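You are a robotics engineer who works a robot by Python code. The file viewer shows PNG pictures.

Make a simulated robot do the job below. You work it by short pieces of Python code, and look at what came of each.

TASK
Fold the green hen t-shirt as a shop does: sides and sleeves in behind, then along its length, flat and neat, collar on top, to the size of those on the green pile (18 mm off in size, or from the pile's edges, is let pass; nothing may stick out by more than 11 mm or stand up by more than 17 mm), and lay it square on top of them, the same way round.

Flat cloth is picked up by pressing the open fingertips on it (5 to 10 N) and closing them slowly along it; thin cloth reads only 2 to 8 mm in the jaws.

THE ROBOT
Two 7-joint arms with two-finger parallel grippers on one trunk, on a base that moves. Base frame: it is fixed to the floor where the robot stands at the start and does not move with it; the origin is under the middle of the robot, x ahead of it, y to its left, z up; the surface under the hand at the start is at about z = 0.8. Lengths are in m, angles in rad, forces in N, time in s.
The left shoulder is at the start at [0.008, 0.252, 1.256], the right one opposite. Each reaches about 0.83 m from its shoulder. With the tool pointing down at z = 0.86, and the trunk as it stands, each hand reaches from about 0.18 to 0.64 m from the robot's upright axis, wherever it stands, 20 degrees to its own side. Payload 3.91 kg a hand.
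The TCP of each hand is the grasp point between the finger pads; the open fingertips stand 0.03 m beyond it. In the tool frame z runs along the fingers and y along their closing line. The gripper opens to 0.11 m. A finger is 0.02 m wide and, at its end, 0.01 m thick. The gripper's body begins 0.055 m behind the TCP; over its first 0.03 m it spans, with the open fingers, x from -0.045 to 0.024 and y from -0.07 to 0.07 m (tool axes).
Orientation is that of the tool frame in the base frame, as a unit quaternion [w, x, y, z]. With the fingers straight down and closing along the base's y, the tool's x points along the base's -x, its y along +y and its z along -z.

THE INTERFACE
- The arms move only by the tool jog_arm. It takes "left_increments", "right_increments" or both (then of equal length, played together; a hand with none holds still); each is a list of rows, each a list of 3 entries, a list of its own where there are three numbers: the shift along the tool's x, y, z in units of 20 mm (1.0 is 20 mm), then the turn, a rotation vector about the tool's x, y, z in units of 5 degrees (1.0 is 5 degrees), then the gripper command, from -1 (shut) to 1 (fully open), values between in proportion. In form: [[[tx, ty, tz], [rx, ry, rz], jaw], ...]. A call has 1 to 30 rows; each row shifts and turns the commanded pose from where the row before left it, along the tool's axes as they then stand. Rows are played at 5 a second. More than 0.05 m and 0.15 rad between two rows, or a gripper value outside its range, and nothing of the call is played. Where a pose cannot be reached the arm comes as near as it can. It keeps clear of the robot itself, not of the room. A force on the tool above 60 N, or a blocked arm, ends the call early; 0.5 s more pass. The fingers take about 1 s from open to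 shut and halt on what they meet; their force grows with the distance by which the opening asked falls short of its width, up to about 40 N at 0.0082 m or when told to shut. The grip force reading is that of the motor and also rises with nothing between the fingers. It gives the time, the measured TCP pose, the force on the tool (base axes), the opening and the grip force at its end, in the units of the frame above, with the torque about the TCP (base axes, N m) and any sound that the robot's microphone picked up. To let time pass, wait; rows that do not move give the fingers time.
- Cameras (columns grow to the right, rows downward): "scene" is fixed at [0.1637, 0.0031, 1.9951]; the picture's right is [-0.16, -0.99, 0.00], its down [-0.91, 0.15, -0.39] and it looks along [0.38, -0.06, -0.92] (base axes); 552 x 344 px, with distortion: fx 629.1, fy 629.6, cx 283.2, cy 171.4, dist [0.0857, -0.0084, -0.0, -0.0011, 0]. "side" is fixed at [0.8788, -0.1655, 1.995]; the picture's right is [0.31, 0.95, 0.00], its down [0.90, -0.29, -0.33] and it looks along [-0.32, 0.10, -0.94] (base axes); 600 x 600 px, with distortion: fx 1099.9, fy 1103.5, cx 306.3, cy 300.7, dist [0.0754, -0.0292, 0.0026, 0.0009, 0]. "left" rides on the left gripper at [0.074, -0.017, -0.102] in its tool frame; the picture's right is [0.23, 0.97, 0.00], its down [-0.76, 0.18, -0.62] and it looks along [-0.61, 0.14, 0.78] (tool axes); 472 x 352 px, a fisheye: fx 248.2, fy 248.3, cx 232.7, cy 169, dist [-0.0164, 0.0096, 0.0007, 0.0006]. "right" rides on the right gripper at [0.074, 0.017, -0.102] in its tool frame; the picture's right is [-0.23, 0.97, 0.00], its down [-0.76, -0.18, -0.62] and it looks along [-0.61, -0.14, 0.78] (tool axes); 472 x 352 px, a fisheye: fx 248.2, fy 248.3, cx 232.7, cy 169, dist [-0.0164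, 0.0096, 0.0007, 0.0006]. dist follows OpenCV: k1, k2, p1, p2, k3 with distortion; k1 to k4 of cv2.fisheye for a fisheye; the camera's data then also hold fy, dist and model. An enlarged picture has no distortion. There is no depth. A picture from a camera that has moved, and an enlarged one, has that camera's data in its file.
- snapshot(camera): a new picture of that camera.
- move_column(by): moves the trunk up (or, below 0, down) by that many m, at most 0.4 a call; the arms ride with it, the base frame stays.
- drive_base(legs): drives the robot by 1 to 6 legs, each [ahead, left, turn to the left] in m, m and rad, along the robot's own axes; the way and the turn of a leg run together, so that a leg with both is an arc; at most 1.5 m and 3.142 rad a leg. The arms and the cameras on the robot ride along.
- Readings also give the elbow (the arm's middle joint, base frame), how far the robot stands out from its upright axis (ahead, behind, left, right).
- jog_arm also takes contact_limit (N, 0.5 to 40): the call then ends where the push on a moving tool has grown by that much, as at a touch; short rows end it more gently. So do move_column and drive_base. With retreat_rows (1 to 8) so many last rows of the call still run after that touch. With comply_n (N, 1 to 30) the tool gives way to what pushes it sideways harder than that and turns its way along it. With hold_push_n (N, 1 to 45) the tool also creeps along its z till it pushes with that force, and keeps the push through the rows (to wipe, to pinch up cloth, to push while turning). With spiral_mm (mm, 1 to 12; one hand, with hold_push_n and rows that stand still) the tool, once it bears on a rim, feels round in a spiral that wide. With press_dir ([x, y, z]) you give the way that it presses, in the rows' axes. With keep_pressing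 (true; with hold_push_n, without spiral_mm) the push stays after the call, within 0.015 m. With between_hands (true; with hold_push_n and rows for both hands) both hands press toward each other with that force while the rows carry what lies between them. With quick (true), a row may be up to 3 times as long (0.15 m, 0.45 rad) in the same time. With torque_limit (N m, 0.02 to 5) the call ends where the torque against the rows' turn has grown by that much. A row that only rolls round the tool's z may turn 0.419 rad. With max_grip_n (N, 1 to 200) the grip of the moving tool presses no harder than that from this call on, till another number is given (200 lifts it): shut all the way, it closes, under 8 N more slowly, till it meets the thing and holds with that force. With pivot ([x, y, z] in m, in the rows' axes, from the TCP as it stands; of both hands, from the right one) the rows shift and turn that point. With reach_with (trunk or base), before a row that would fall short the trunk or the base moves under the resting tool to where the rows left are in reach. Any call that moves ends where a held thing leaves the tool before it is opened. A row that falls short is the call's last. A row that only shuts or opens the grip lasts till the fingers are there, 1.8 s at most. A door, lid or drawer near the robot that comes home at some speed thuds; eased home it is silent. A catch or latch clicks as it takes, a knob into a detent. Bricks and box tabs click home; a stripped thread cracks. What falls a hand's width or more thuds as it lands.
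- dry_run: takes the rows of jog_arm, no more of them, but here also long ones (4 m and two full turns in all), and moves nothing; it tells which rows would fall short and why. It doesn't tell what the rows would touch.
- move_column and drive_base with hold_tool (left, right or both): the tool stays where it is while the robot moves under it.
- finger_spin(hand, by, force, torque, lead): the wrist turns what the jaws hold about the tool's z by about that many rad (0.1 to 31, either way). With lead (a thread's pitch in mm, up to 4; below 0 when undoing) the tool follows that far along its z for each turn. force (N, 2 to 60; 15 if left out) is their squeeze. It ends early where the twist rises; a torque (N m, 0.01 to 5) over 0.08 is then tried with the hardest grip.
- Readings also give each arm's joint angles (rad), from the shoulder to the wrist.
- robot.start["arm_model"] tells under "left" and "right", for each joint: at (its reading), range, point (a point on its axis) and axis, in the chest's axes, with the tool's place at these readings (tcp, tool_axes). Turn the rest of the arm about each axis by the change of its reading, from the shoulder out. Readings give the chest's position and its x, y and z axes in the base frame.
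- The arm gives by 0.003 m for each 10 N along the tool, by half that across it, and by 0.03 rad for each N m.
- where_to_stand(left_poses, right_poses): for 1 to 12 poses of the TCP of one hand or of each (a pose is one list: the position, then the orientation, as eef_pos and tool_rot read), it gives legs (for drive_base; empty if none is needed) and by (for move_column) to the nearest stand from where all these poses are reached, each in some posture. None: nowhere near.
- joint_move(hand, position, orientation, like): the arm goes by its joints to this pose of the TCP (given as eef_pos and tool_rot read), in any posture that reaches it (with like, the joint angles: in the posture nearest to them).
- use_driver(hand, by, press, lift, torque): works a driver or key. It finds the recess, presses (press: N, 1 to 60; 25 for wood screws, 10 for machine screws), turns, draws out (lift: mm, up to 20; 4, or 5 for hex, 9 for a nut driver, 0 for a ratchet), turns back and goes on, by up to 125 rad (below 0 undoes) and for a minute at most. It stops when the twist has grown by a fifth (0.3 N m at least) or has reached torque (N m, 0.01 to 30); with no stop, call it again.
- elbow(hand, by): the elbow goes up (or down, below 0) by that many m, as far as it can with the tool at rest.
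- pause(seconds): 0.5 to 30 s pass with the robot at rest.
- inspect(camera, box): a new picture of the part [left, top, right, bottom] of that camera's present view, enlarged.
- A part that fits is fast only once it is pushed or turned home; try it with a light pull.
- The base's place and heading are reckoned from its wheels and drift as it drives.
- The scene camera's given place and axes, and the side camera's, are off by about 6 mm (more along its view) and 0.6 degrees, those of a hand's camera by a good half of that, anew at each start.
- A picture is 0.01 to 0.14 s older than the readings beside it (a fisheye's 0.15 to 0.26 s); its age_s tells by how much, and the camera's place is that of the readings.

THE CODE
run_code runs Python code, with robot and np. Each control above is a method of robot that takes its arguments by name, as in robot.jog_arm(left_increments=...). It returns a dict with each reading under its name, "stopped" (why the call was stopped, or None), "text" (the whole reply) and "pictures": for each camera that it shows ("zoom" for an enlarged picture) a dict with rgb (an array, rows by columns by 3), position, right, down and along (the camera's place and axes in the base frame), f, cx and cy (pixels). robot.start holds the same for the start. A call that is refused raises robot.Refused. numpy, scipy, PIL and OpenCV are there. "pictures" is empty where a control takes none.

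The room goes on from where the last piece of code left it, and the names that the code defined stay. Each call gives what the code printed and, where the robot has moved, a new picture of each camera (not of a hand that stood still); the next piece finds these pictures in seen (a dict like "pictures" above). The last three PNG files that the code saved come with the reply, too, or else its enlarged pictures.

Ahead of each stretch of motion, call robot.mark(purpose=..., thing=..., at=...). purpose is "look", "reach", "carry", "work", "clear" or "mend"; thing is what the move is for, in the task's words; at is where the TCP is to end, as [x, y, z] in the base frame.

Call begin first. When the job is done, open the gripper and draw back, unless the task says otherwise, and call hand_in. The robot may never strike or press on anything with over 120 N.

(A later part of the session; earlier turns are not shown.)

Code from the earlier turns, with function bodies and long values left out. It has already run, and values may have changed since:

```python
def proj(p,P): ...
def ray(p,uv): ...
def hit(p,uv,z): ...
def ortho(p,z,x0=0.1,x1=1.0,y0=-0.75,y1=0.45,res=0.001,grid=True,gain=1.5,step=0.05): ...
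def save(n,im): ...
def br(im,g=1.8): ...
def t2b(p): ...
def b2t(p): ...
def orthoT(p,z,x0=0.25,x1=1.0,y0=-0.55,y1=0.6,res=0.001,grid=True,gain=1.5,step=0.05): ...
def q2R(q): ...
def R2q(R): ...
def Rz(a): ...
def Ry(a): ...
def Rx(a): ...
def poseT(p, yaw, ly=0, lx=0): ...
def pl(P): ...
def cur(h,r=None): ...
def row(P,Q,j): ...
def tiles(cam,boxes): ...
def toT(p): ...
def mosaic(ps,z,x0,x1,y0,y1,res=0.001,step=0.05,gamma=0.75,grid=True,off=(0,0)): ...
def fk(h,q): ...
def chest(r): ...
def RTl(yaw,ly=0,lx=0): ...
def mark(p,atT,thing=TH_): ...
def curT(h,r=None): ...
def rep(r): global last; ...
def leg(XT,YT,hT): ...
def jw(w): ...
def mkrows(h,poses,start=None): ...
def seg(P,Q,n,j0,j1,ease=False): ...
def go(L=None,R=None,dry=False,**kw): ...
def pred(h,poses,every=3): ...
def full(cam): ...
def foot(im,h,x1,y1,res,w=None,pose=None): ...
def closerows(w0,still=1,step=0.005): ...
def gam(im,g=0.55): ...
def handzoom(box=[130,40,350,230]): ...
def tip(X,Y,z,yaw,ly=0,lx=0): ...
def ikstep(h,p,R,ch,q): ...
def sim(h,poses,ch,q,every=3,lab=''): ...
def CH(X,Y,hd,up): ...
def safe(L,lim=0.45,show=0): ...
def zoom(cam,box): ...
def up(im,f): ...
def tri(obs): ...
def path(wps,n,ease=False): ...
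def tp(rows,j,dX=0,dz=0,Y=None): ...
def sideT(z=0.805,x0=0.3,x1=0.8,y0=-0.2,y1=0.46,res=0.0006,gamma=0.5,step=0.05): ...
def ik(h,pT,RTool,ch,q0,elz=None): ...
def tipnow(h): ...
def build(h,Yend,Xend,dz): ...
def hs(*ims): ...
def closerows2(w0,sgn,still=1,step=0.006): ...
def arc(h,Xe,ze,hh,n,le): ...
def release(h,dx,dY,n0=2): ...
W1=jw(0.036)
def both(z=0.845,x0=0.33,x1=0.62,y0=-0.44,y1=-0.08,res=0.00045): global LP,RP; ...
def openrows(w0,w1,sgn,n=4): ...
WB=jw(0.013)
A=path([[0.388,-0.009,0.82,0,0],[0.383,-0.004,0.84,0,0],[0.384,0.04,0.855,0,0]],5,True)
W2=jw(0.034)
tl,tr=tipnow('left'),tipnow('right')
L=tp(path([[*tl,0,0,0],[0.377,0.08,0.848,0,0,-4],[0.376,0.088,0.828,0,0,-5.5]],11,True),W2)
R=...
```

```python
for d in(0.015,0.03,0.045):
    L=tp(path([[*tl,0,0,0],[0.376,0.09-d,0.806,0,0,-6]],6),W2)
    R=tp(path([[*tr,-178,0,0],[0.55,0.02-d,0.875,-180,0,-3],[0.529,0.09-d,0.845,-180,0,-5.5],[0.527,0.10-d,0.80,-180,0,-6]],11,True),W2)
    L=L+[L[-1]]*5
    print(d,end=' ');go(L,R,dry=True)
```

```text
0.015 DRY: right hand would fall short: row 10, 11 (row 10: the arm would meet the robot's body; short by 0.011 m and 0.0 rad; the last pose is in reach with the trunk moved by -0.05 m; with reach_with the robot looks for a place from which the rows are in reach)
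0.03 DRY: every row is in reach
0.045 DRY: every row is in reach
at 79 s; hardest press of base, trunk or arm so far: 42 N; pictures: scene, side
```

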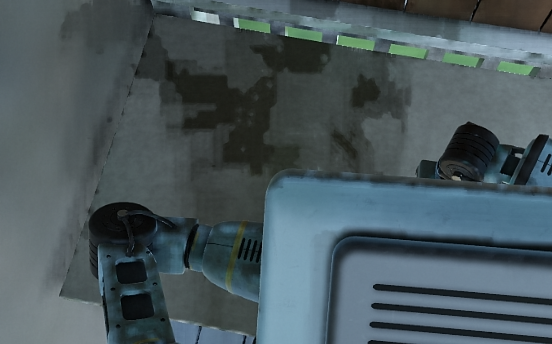

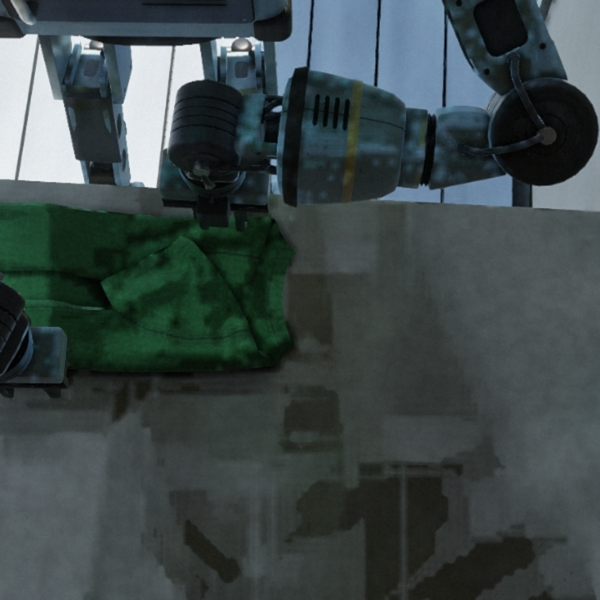

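```python
mark('reach',[0.376,0.088,0.858])
r=rep(robot.drive_base(legs=[leg(0.136,-0.026,2.7)]))
tl,tr=tipnow('left'),tipnow('right')
L=tp(path([[*tl,0,0,0],[0.378,0.087,0.846,0,0,-4],[0.376,0.088,0.828,0,0,-5.5]],10,True),W2)
R=tp(path([[*tr,-178,0,0],[0.55,0.03,0.875,-180,0,-3],[0.529,0.088,0.845,-180,0,-5.5],[0.527,0.095,0.826,-180,0,-5.5]],10,True),W2)
if safe(L) and go(L,R,dry=True).startswith('every'):
    r=go(L,R)
    a=foot(mosaic(full('left'),0.81,0.33,0.58,-0.02,0.2,0.0003,0.02,gamma=0.55),'left',0.58,0.2,0.0003)
    b=foot(mosaic(full('right'),0.806,0.33,0.58,-0.02,0.2,0.0003,0.02,gamma=0.55),'right',0.58,0.2,0.0003)
    save('a.png',hs(a,b));save('b.png',handzoom([130,40,350,230]))
```

```text
t 80.7 stopped None
left T [0.384 0.084 0.884] z [ 0.003 -0.004 -1.   ] x [-1.    0.01 -0.  ] F [0.2 0.1 0.2] w 0.03 0.1 elb [0.372 0.391 1.089] q [ 1.12  0.57 -1.62  2.22  0.94 -1.58  1.61]
right T [ 0.6   -0.097  0.931] z [-0.004 -0.001 -1.   ] x [ 1.    0.03 -0.  ] F [-0.3 -0.4  0.3] w 0.0362 0.1 elb [ 0.471 -0.37   1.183] q [ 1.49  0.42 -1.66  1.56 -1.78  1.39  1.19]
base T [ 0.139 -0.026] 2.6 chest [ 0.127 -0.025  1.259] pitch 7.8 [0.56, 0.28, 0.47, 0.42]
left elbow max Y 0.415 min z 1.081 q end [ 1.05  0.65 -1.64  2.22  0.87 -1.43  1.56]
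DRY: every row is in reach
t 83.3 stopped None
left T [0.376 0.091 0.858] z [ 0.001 -0.091 -0.996] x [-1. -0. -0.] F [ 0.3 -0.1  0. ] w 0.034 0.0 elb [0.348 0.415 1.08 ] q [ 1.05  0.65 -1.64  2.22  0.87 -1.44  1.56]
right T [0.526 0.098 0.855] z [ 0.004 -0.097 -0.995] x [1. 0. 0.] F [-0.2 -0.1  0.4] w 0.0332 0.2 elb [ 0.449 -0.169  1.132] q [ 1.34 -0.2  -1.76  1.09 -1.88  1.4   1.41]
base T [ 0.139 -0.026] 2.6 chest [ 0.127 -0.026  1.259] pitch 7.7 [0.49, 0.28, 0.49, 0.32]
at 83 s; hardest press of base, trunk or arm so far: 42 N; pictures: scene, right, left, side, a.png, b.png
```

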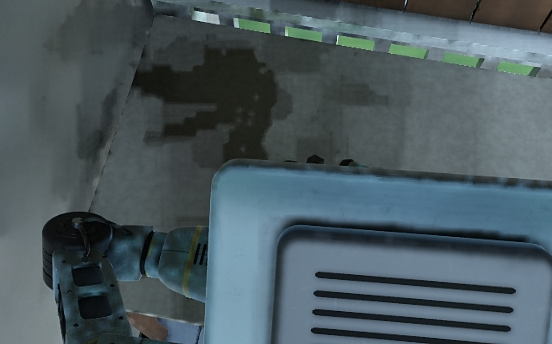

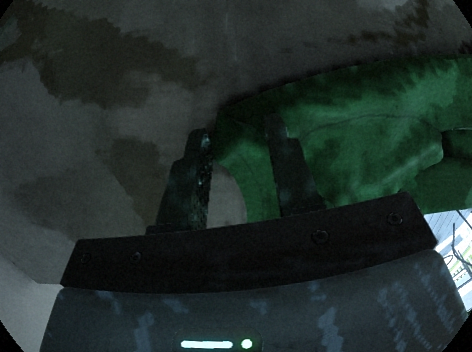

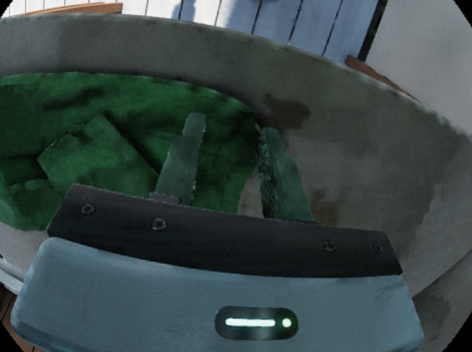

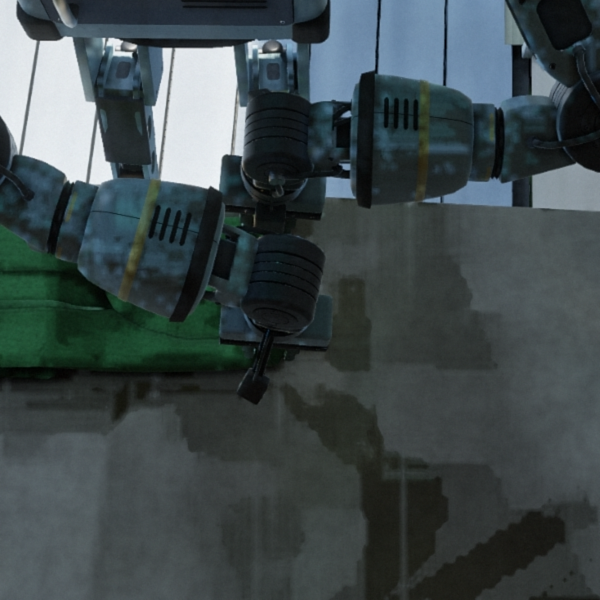

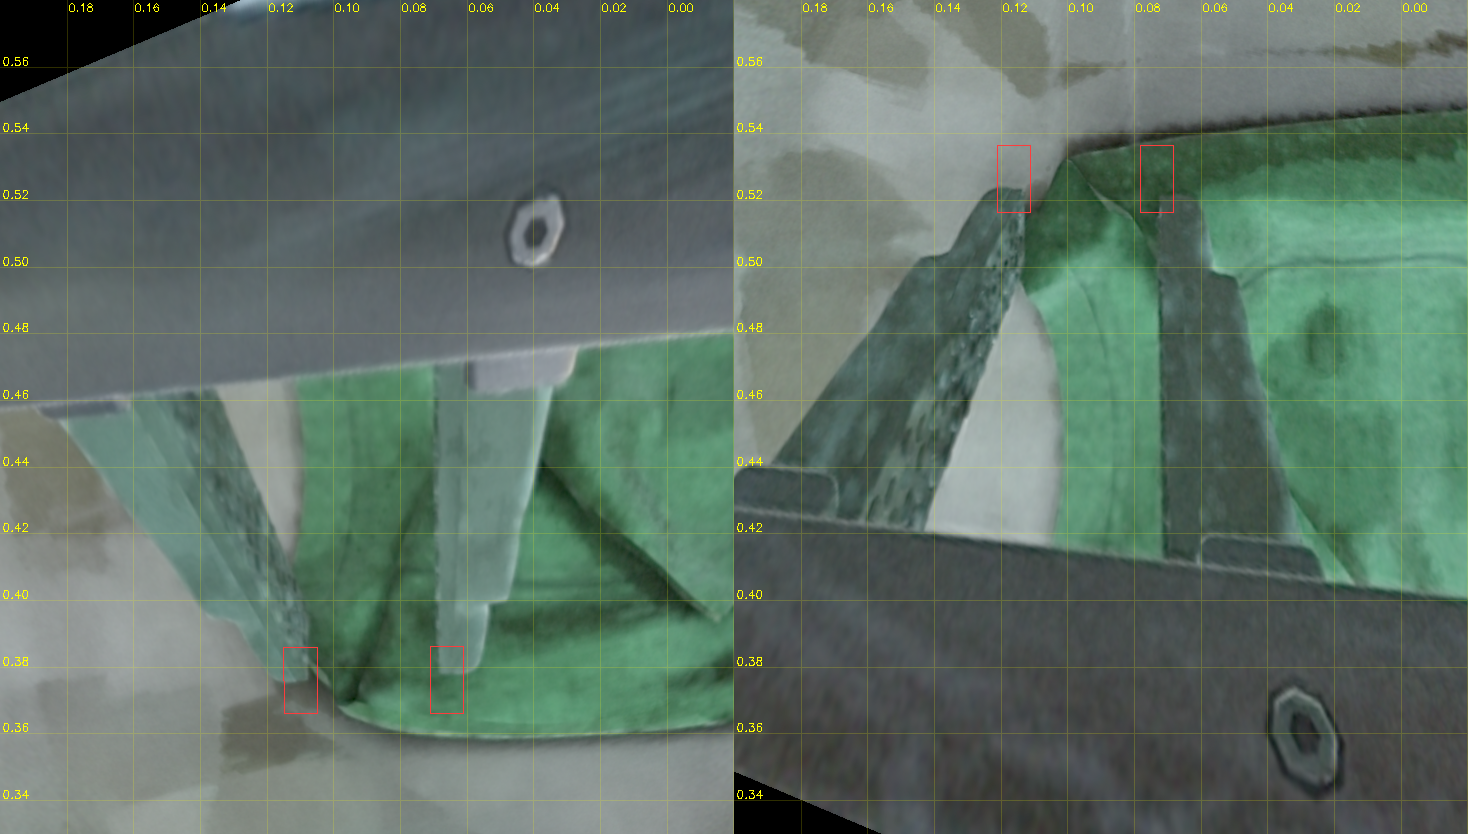

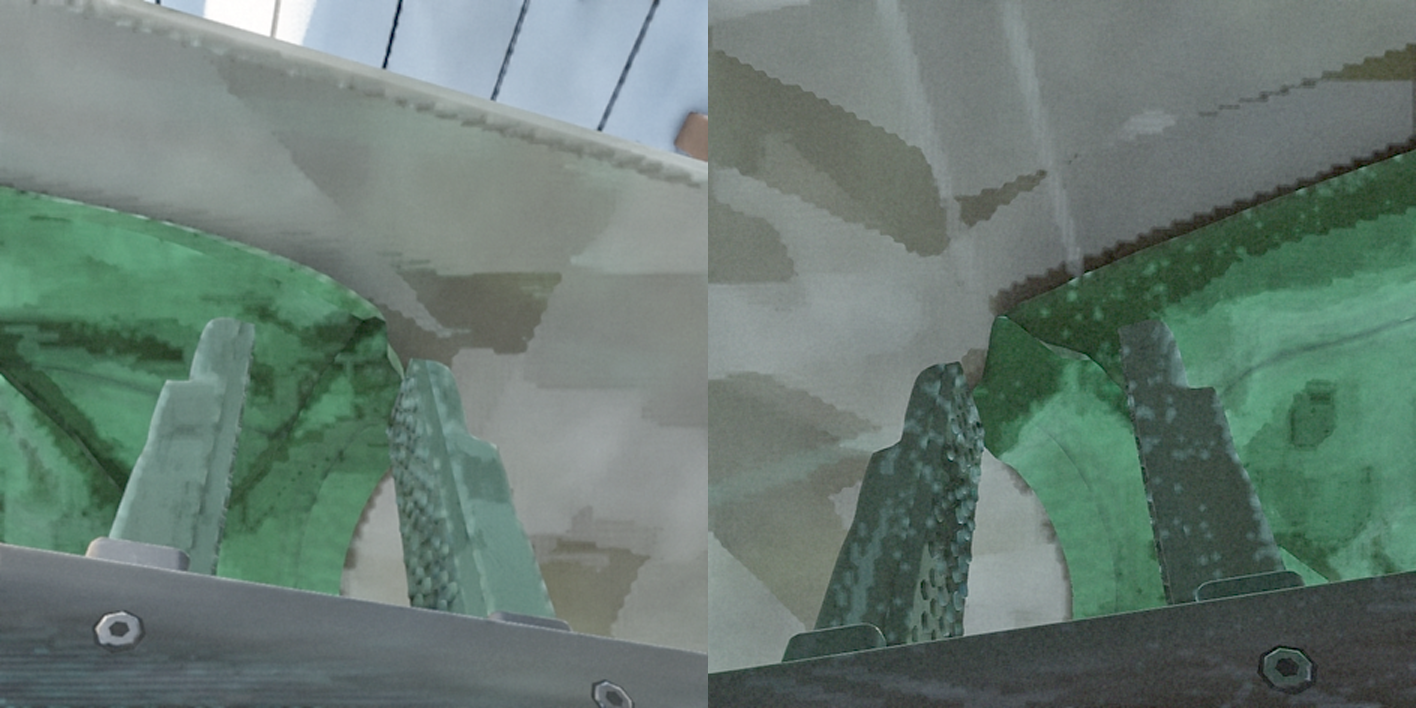

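```python
L=seg(curT('left'),tip(0.379,0.094,0.809,0,0,-5.5),3,W2,W2);R=seg(curT('right'),tip(0.521,0.098,0.806,-180,0,-5.5),3,W2,W2)
if go(L,R,dry=True).startswith('every'):
    mark('reach',L[-1][0]);r=go(L,R)
    z0=[[[0,0,0],[0,0,0],W2]]*5
    r=rep(robot.jog_arm(left_increments=z0,right_increments=z0,hold_push_n=7))
    fz=[r[h+'_contact_force'][2] for h in('left','right')]
    if min(fz)>4:
        mark('work',[0.379,0.082,0.836])
        r=rep(robot.jog_arm(left_increments=closerows2(0.034,-1,step=0.005),right_increments=closerows2(0.034,1,step=0.005),hold_push_n=7));JAW={'left':-1,'right':-1}
save('b.png',handzoom([170,70,310,200]))
```

```text
DRY: every row is in reach
t 84.2 stopped None
left T [0.379 0.097 0.839] z [ 0.002 -0.099 -0.995] x [-1. -0. -0.] F [0.1 0.1 0.3] w 0.034 0.0 elb [0.34  0.419 1.075] q [ 1.02  0.67 -1.65  2.17  0.83 -1.38  1.52]
right T [0.521 0.101 0.836] z [ 0.006 -0.098 -0.995] x [1.   0.   0.01] F [-0.1 -0.5  0.4] w 0.0332 0.0 elb [ 0.442 -0.162  1.122] q [ 1.3  -0.22 -1.78  1.04 -1.9   1.37  1.4 ]
base T [ 0.139 -0.026] 2.6 chest [ 0.127 -0.026  1.259] pitch 7.8 [0.48, 0.28, 0.5, 0.32]
t 85.4 stopped None
left T [0.379 0.096 0.835] z [ 0.006 -0.098 -0.995] x [-1.   -0.   -0.01] F [0.1 1.7 8.4] w 0.0341 0.1 elb [0.34  0.417 1.074] q [ 1.01  0.66 -1.65  2.16  0.83 -1.38  1.52]
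right T [0.522 0.101 0.831] z [-0.004 -0.1   -0.995] x [ 1.  0. -0.] F [ 1.1 -1.3  8.1] w 0.0331 0.0 elb [ 0.44 -0.16  1.12] q [ 1.29 -0.23 -1.78  1.01 -1.89  1.37  1.38]
base T [ 0.139 -0.026] 2.6 chest [ 0.126 -0.026  1.259] pitch 7.7 [0.48, 0.28, 0.5, 0.32]
t 87.1 stopped None
left T [0.379 0.081 0.835] z [ 0.001 -0.101 -0.995] x [-1. -0. -0.] F [0.7 1.5 5.8] w 0.0062 5.5 elb [0.346 0.404 1.068] q [ 1.01  0.62 -1.65  2.14  0.83 -1.4   1.53]
right T [0.521 0.086 0.832] z [-0.001 -0.094 -0.996] x [ 1. -0. -0.] F [-0.3  0.5  5.6] w 0.0017 39.9 elb [ 0.447 -0.179  1.12 ] q [ 1.3  -0.17 -1.78  1.11 -1.9   1.36  1.42]
base T [ 0.139 -0.026] 2.6 chest [ 0.127 -0.026  1.259] pitch 7.7 [0.48, 0.28, 0.48, 0.32]
at 87 s; hardest press of base, trunk or arm so far: 42 N; pictures: scene, right, left, side, b.png
```

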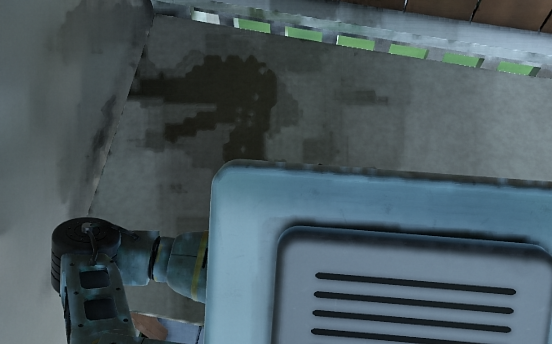

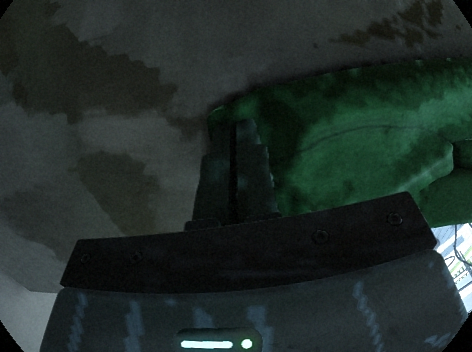

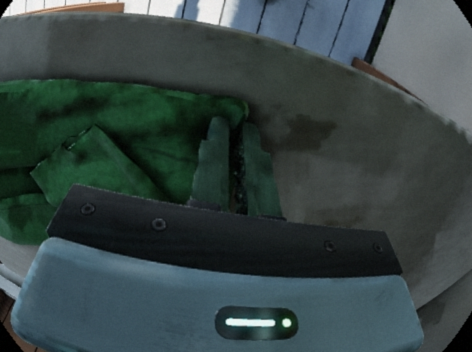

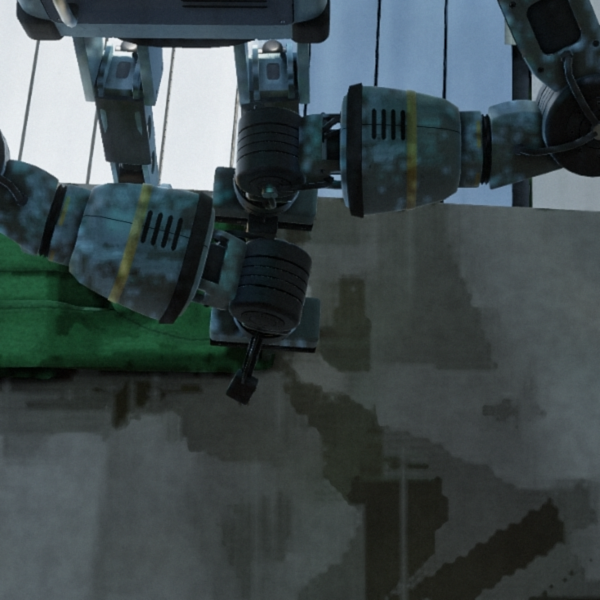

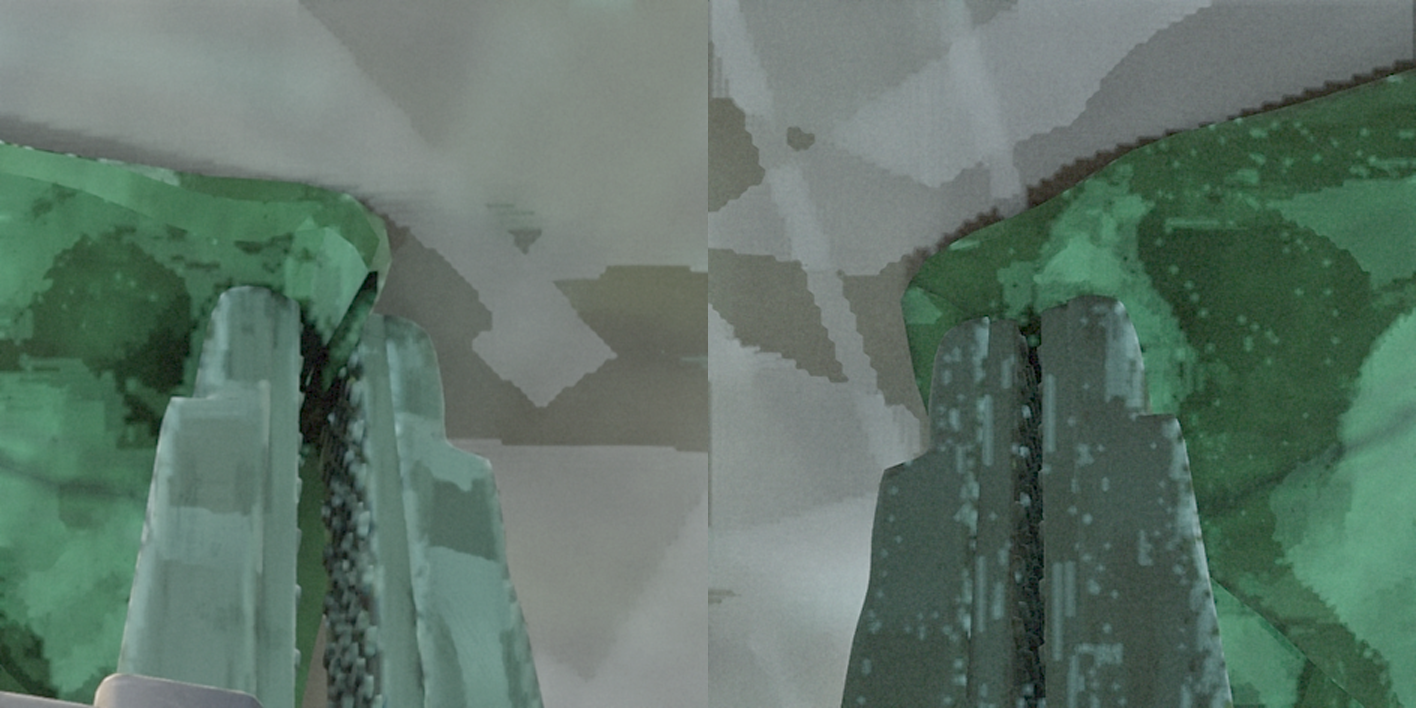

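```python
tl,tr=tipnow('left'),tipnow('right');print(tl,tr)
L=tp(path([[*tl,0,0,-5.5],[tl[0],tl[1]+0.002,0.83,0,0,-4],[tl[0],tl[1],0.865,0,0,0]],5,True),-1)
R=tp(path([[*tr,-180,0,-5.5],[tr[0],tr[1]+0.002,0.827,-180,0,-4],[tr[0],tr[1],0.862,-180,0,0]],5,True),-1)
if safe(L) and go(L,R,dry=True).startswith('every'):
    mark('work',[0.404,-0.345,0.9]);r=go(L,R)
save('b.png',handzoom([150,60,350,240]));save('a.png',sideT(x1=0.65,y1=0.2,res=0.0004,z=0.845,step=0.02))
```

```text
[0.379 0.078 0.806] [0.521 0.083 0.802]
left elbow max Y 0.404 min z 1.071 q end [ 1.12  0.55 -1.6   2.24  0.96 -1.62  1.64]
DRY: every row is in reach
t 89.2 stopped None
left T [0.379 0.078 0.893] z [ 0.004  0.003 -1.   ] x [-1.  0. -0.] F [ 0.3 -0.3  0.1] w 0.0034 39.8 elb [0.373 0.386 1.083] q [ 1.1   0.55 -1.59  2.24  0.95 -1.63  1.63]
right T [0.521 0.082 0.888] z [-0.001 -0.004 -1.   ] x [ 1.  0. -0.] F [-0.3 -0.2 -0.2] w 0.0017 40.1 elb [ 0.467 -0.214  1.144] q [ 1.38 -0.06 -1.71  1.33 -1.87  1.39  1.48]
base T [ 0.139 -0.026] 2.6 chest [ 0.127 -0.026  1.259] pitch 7.8 [0.48, 0.28, 0.46, 0.31]
at 90 s; hardest press of base, trunk or arm so far: 42 N; pictures: scene, right, left, side, b.png, a.png
```

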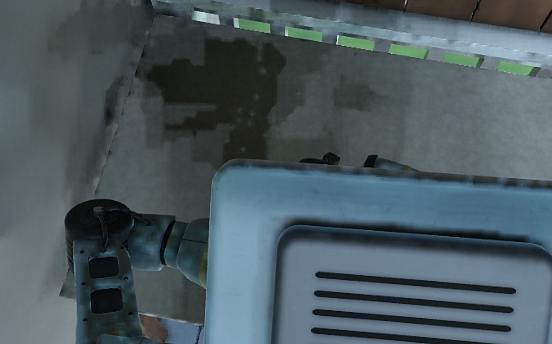

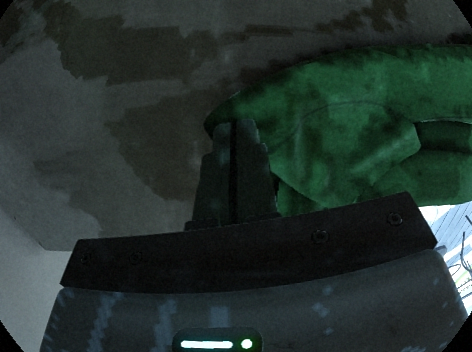

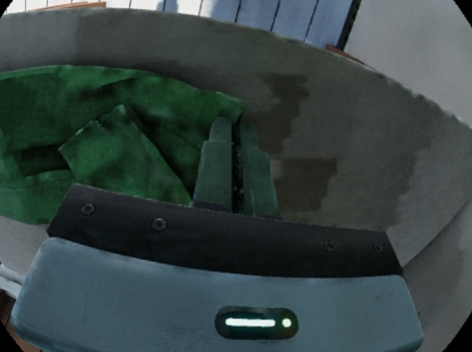

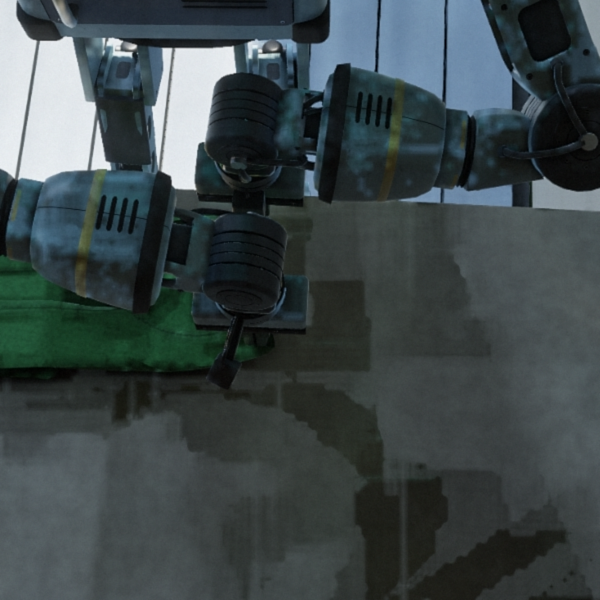

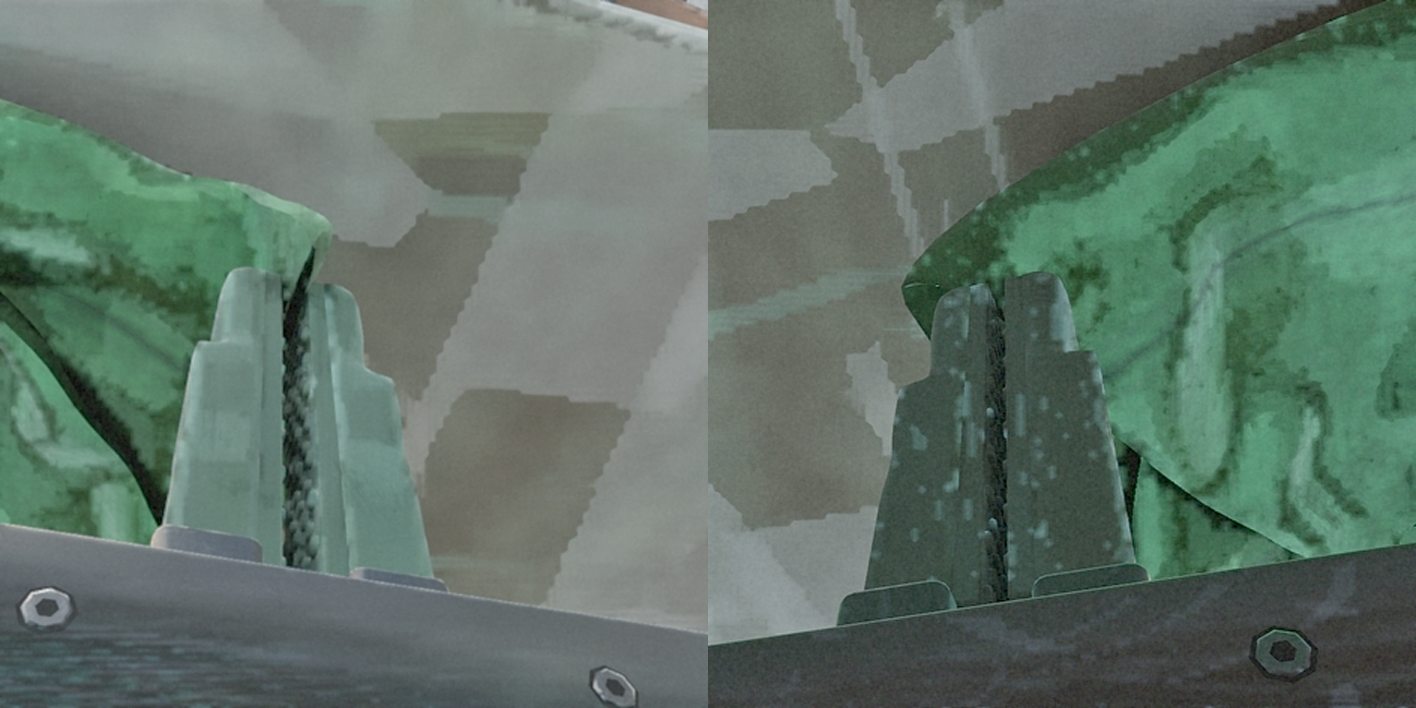

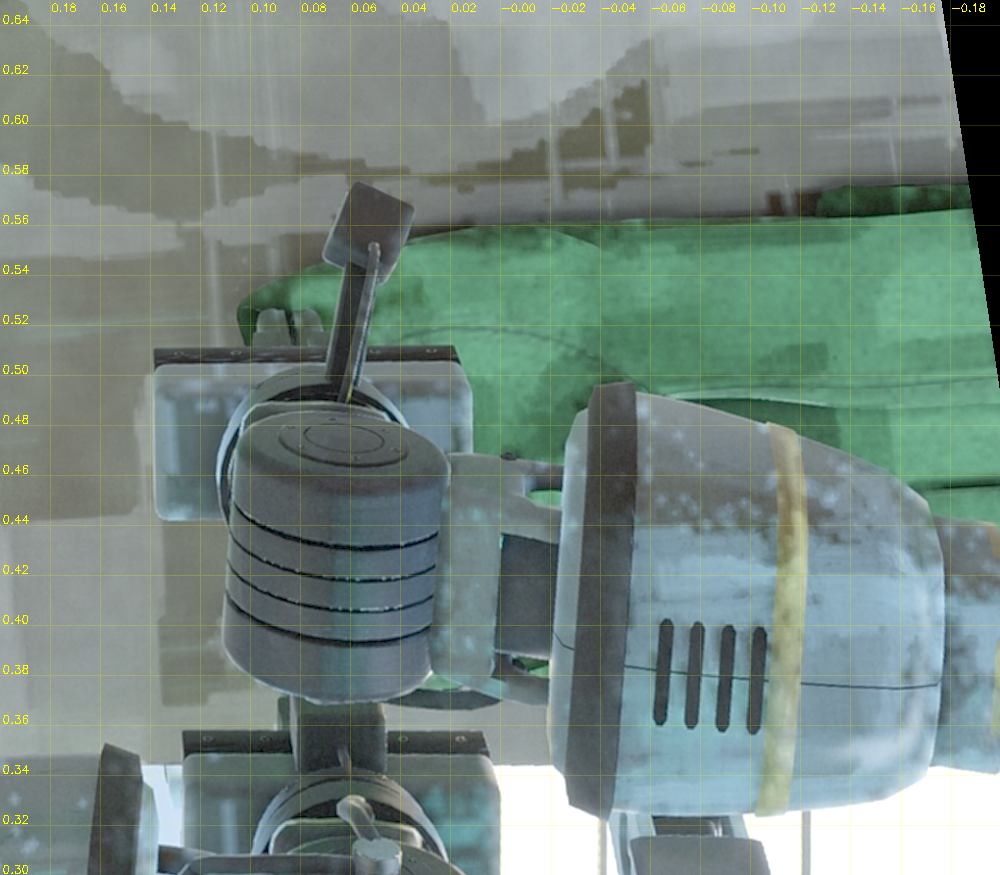

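```python
tl,tr=tipnow('left'),tipnow('right')
def arcwp(t0,dY,dz,yaw):
    return [[*t0,yaw,0,0],[t0[0]+0.001,0.064+dY,0.915+dz,yaw,0,0],[t0[0]+0.004,0.025+dY,0.978+dz,yaw,0,0],[t0[0]+0.007,-0.03+dY,1.02+dz,yaw,0,0]]
L=tp(path(arcwp(tl,0,0,0),9,True),-1);R=tp(path(arcwp(tr,0.0,-0.004,-180),9,True),-1)
if safe(L) and go(L,R,dry=True).startswith('every'):
    r=go(L,R)
    if not r['stopped'] and r['right_gripper_width']>0.001 and r['left_gripper_width']>0.001:
        r=rep(robot.drive_base(legs=[leg(0.152,-0.246,2.6)]))
save('b.png',handzoom([100,0,440,250]));save('a.png',up(gam(zoom('side',[0,130,260,400])['rgb'],0.6),1.5))
```

```text
left elbow max Y 0.384 min z 1.088 q end [ 1.51  0.16 -1.46  2.15  1.44 -1.74  1.92]
DRY: every row is in reach
t 92.0 stopped None
left T [ 0.386 -0.03   1.051] z [-0.006  0.001 -1.   ] x [-1.    0.    0.01] F [0.3 0.2 0.2] w 0.0034 40.0 elb [0.462 0.267 1.198] q [ 1.53  0.17 -1.48  2.14  1.46 -1.72  1.91]
right T [ 0.527 -0.031  1.046] z [-0.002 -0.    -1.   ] x [ 1.   -0.01 -0.  ] F [ 0.2  0.1 -0.4] w 0.0017 40.2 elb [ 0.485 -0.336  1.225] q [ 1.61  0.31 -1.52  1.8  -1.66  1.61  1.54]
base T [ 0.139 -0.026] 2.6 chest [ 0.127 -0.026  1.259] pitch 7.7 [0.48, 0.28, 0.34, 0.38]
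t 98.5 stopped stopped in leg 1: the robot was blocked (the scanner: something stands in the base's way); the commanded pose is now the measured one
left T [ 0.399 -0.231  1.05 ] z [-0.006  0.001 -1.   ] x [-1.   -0.    0.01] F [ 0.5  0.2 -0.1] w 0.0034 39.7 elb [0.473 0.066 1.198] q [ 1.53  0.17 -1.48  2.14  1.46 -1.72  1.91]
right T [ 0.54  -0.231  1.046] z [-0.002 -0.    -1.   ] x [ 1. -0. -0.] F [ 0.1 -0.2 -0.1] w 0.0017 40.3 elb [ 0.499 -0.537  1.225] q [ 1.61  0.31 -1.52  1.8  -1.66  1.61  1.53]
base T [ 0.152 -0.23 ] 2.5 chest [ 0.139 -0.228  1.259] pitch 7.7 [0.48, 0.28, 0.34, 0.38]
at 99 s; hardest press of base, trunk or arm so far: 42 N; pictures: scene, right, left, side, b.png, a.png
```

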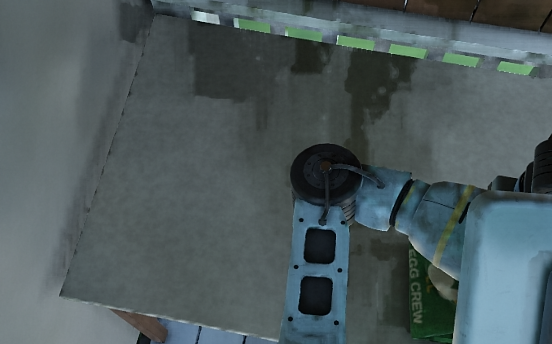

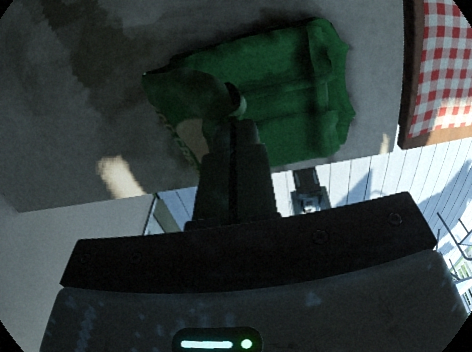

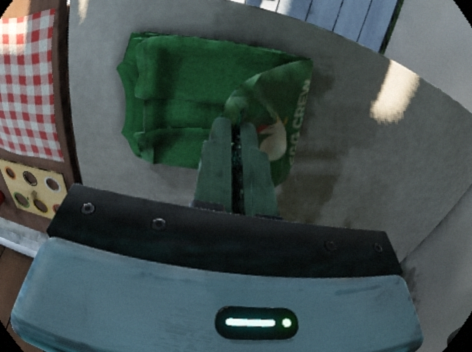

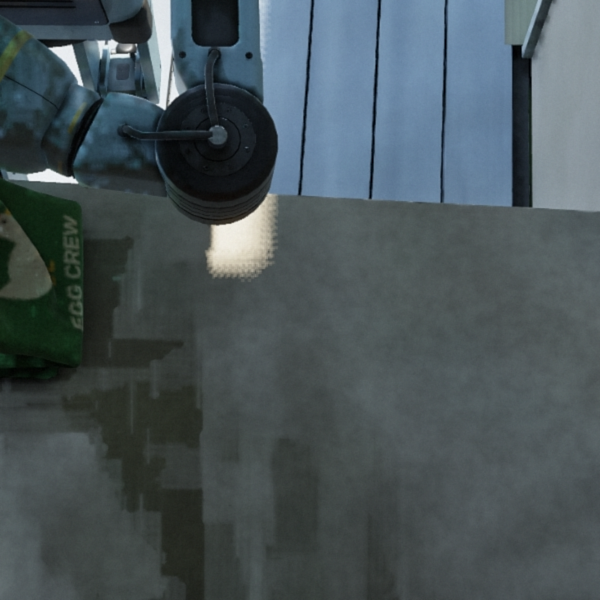

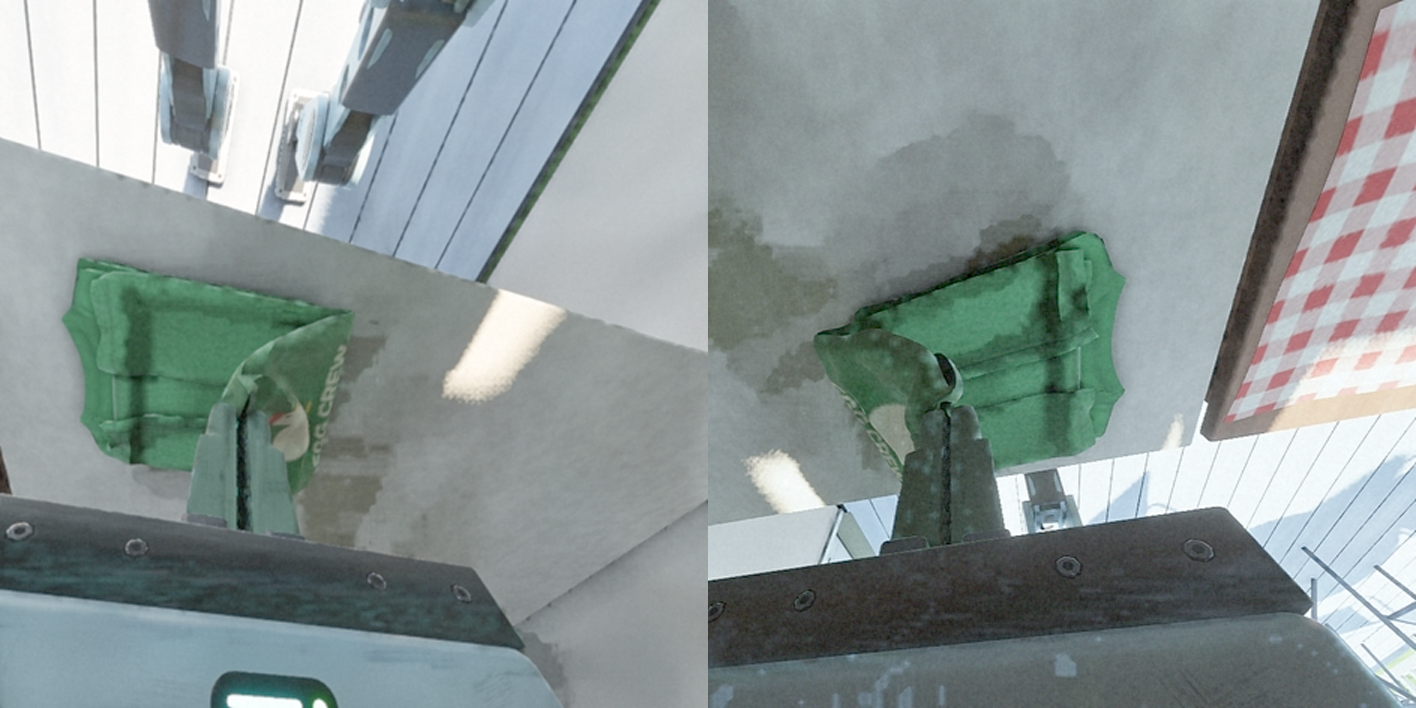

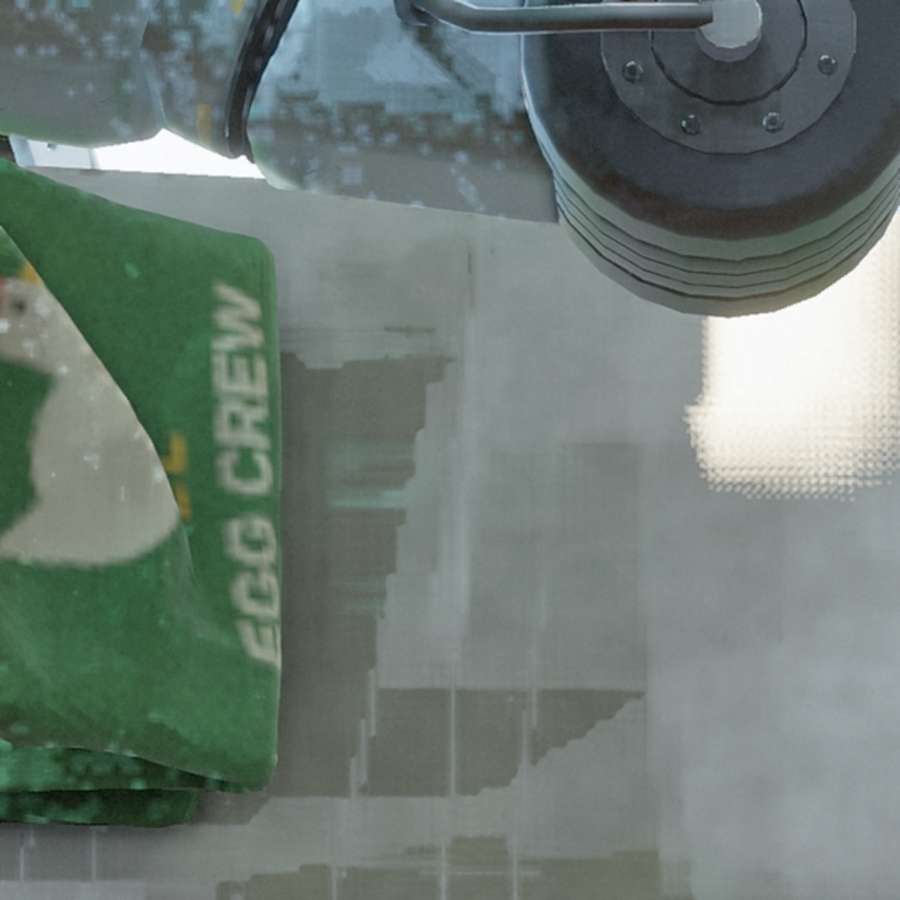

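```python
save('a.png',sideT(x0=0.3,x1=0.62,y0=-0.25,y1=0.0,res=0.0004,z=0.86,step=0.02))
zl=zoom('left',[205,45,325,200]);zr=zoom('right',[130,55,270,185]);zc=zoom('scene',[385,225,485,344])
save('b.png',hs(up(gam(zl['rgb'],0.6),1.7),up(gam(zr['rgb'],0.5),1.7)))
save('c.png',both(0.85,res=0.0005,y0=-0.44,y1=-0.06))
```

```text
at 99 s; hardest press of base, trunk or arm so far: 42 N; pictures: a.png, b.png, c.png
```

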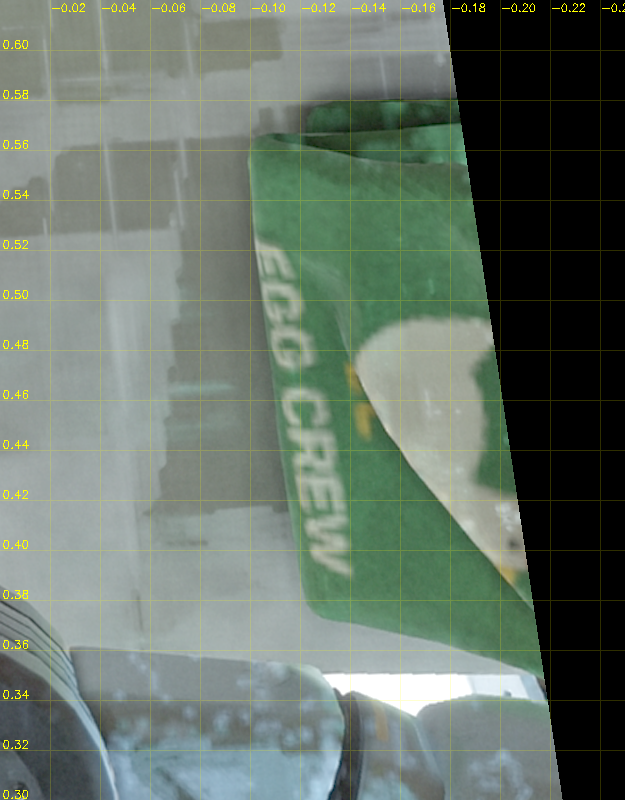

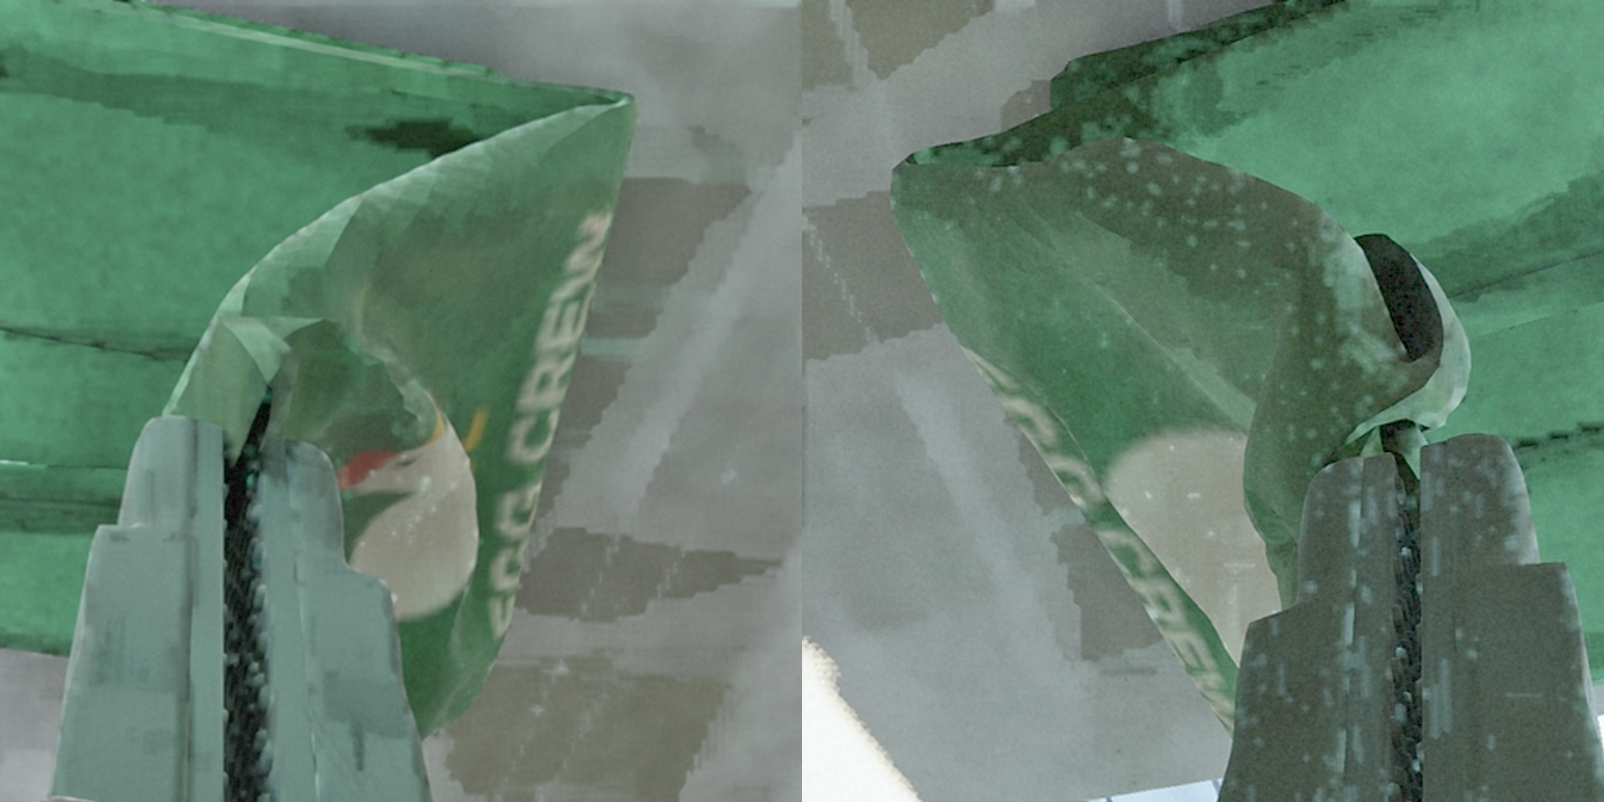

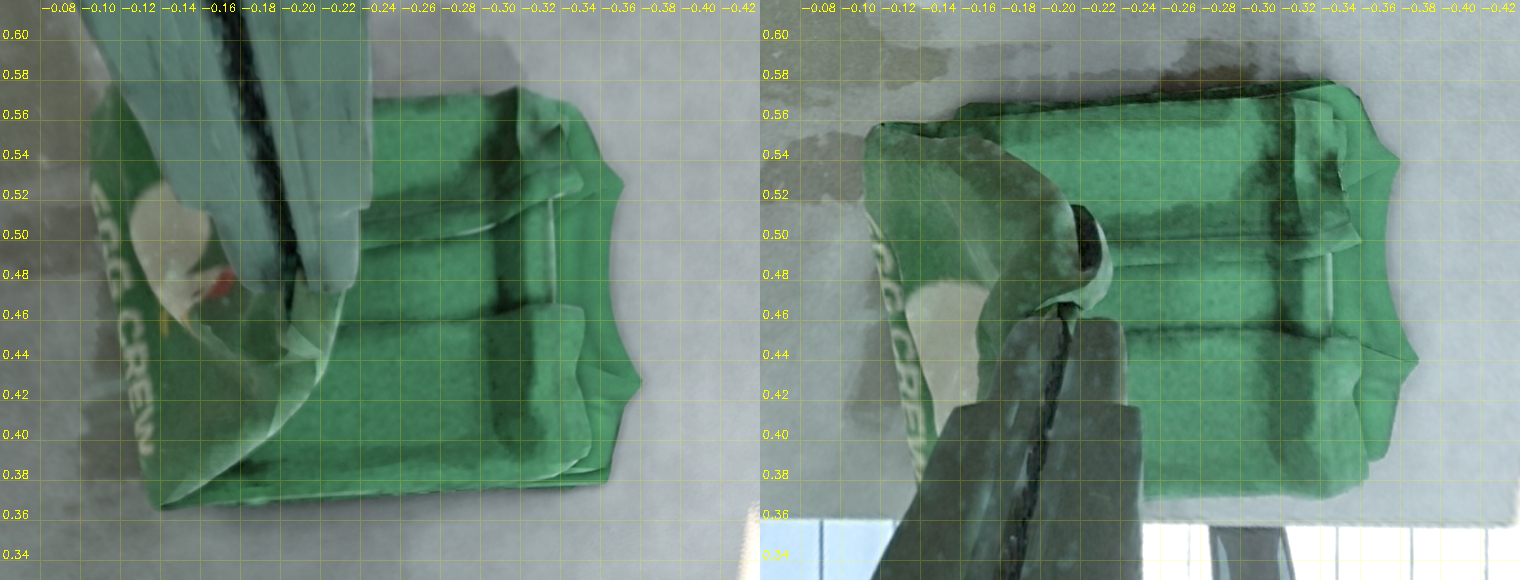

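```python
tl,tr=tipnow('left'),tipnow('right')
L=tp(path([[*tl,0,0,0],[0.403,-0.296,0.965,2,0,0],[0.406,-0.332,0.905,4,0,0],[0.407,-0.340,0.874,4.5,0,0]],11,True),-1)
R=tp(path([[*tr,-180,0,0],[0.545,-0.294,0.962,-178,0,0],[0.548,-0.328,0.902,-176,0,0],[0.549,-0.336,0.871,-175.5,0,0]],11,True),-1)
if safe(L) and go(L,R,dry=True).startswith('every'):
    mark('work',L[-1][0]);r=go(L,R)
save('a.png',sideT(x0=0.3,x1=0.62,y0=-0.25,y1=0.0,res=0.0004,z=0.86,step=0.02))
save('c.png',both(0.86,res=0.00045,y0=-0.44,y1=-0.08));save('b.png',handzoom([90,30,440,240]))
```

```text
left elbow max Y 0.057 min z 1.125 q end [ 1.31 -0.14 -1.73  1.66  1.17 -1.51  1.87]
DRY: every row is in reach
t 101.7 stopped None
left T [ 0.407 -0.34   0.904] z [ 0.001 -0.006 -1.   ] x [-1.   -0.07 -0.  ] F [0.6 0.  0.9] w 0.0035 40.1 elb [ 0.448 -0.035  1.125] q [ 1.32 -0.13 -1.74  1.66  1.17 -1.5   1.87]
right T [ 0.549 -0.336  0.901] z [ 0.005 -0.003 -1.   ] x [1.   0.08 0.  ] F [-0.4  0.1  0.7] w 0.0017 39.9 elb [ 0.456 -0.622  1.158] q [ 1.39  0.58 -1.67  1.84 -1.92  1.39  1.28]
base T [ 0.152 -0.23 ] 2.5 chest [ 0.139 -0.228  1.259] pitch 7.8 [0.49, 0.28, 0.31, 0.47]
at 102 s; hardest press of base, trunk or arm so far: 42 N; pictures: scene, right, left, side, a.png, c.png, b.png
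```

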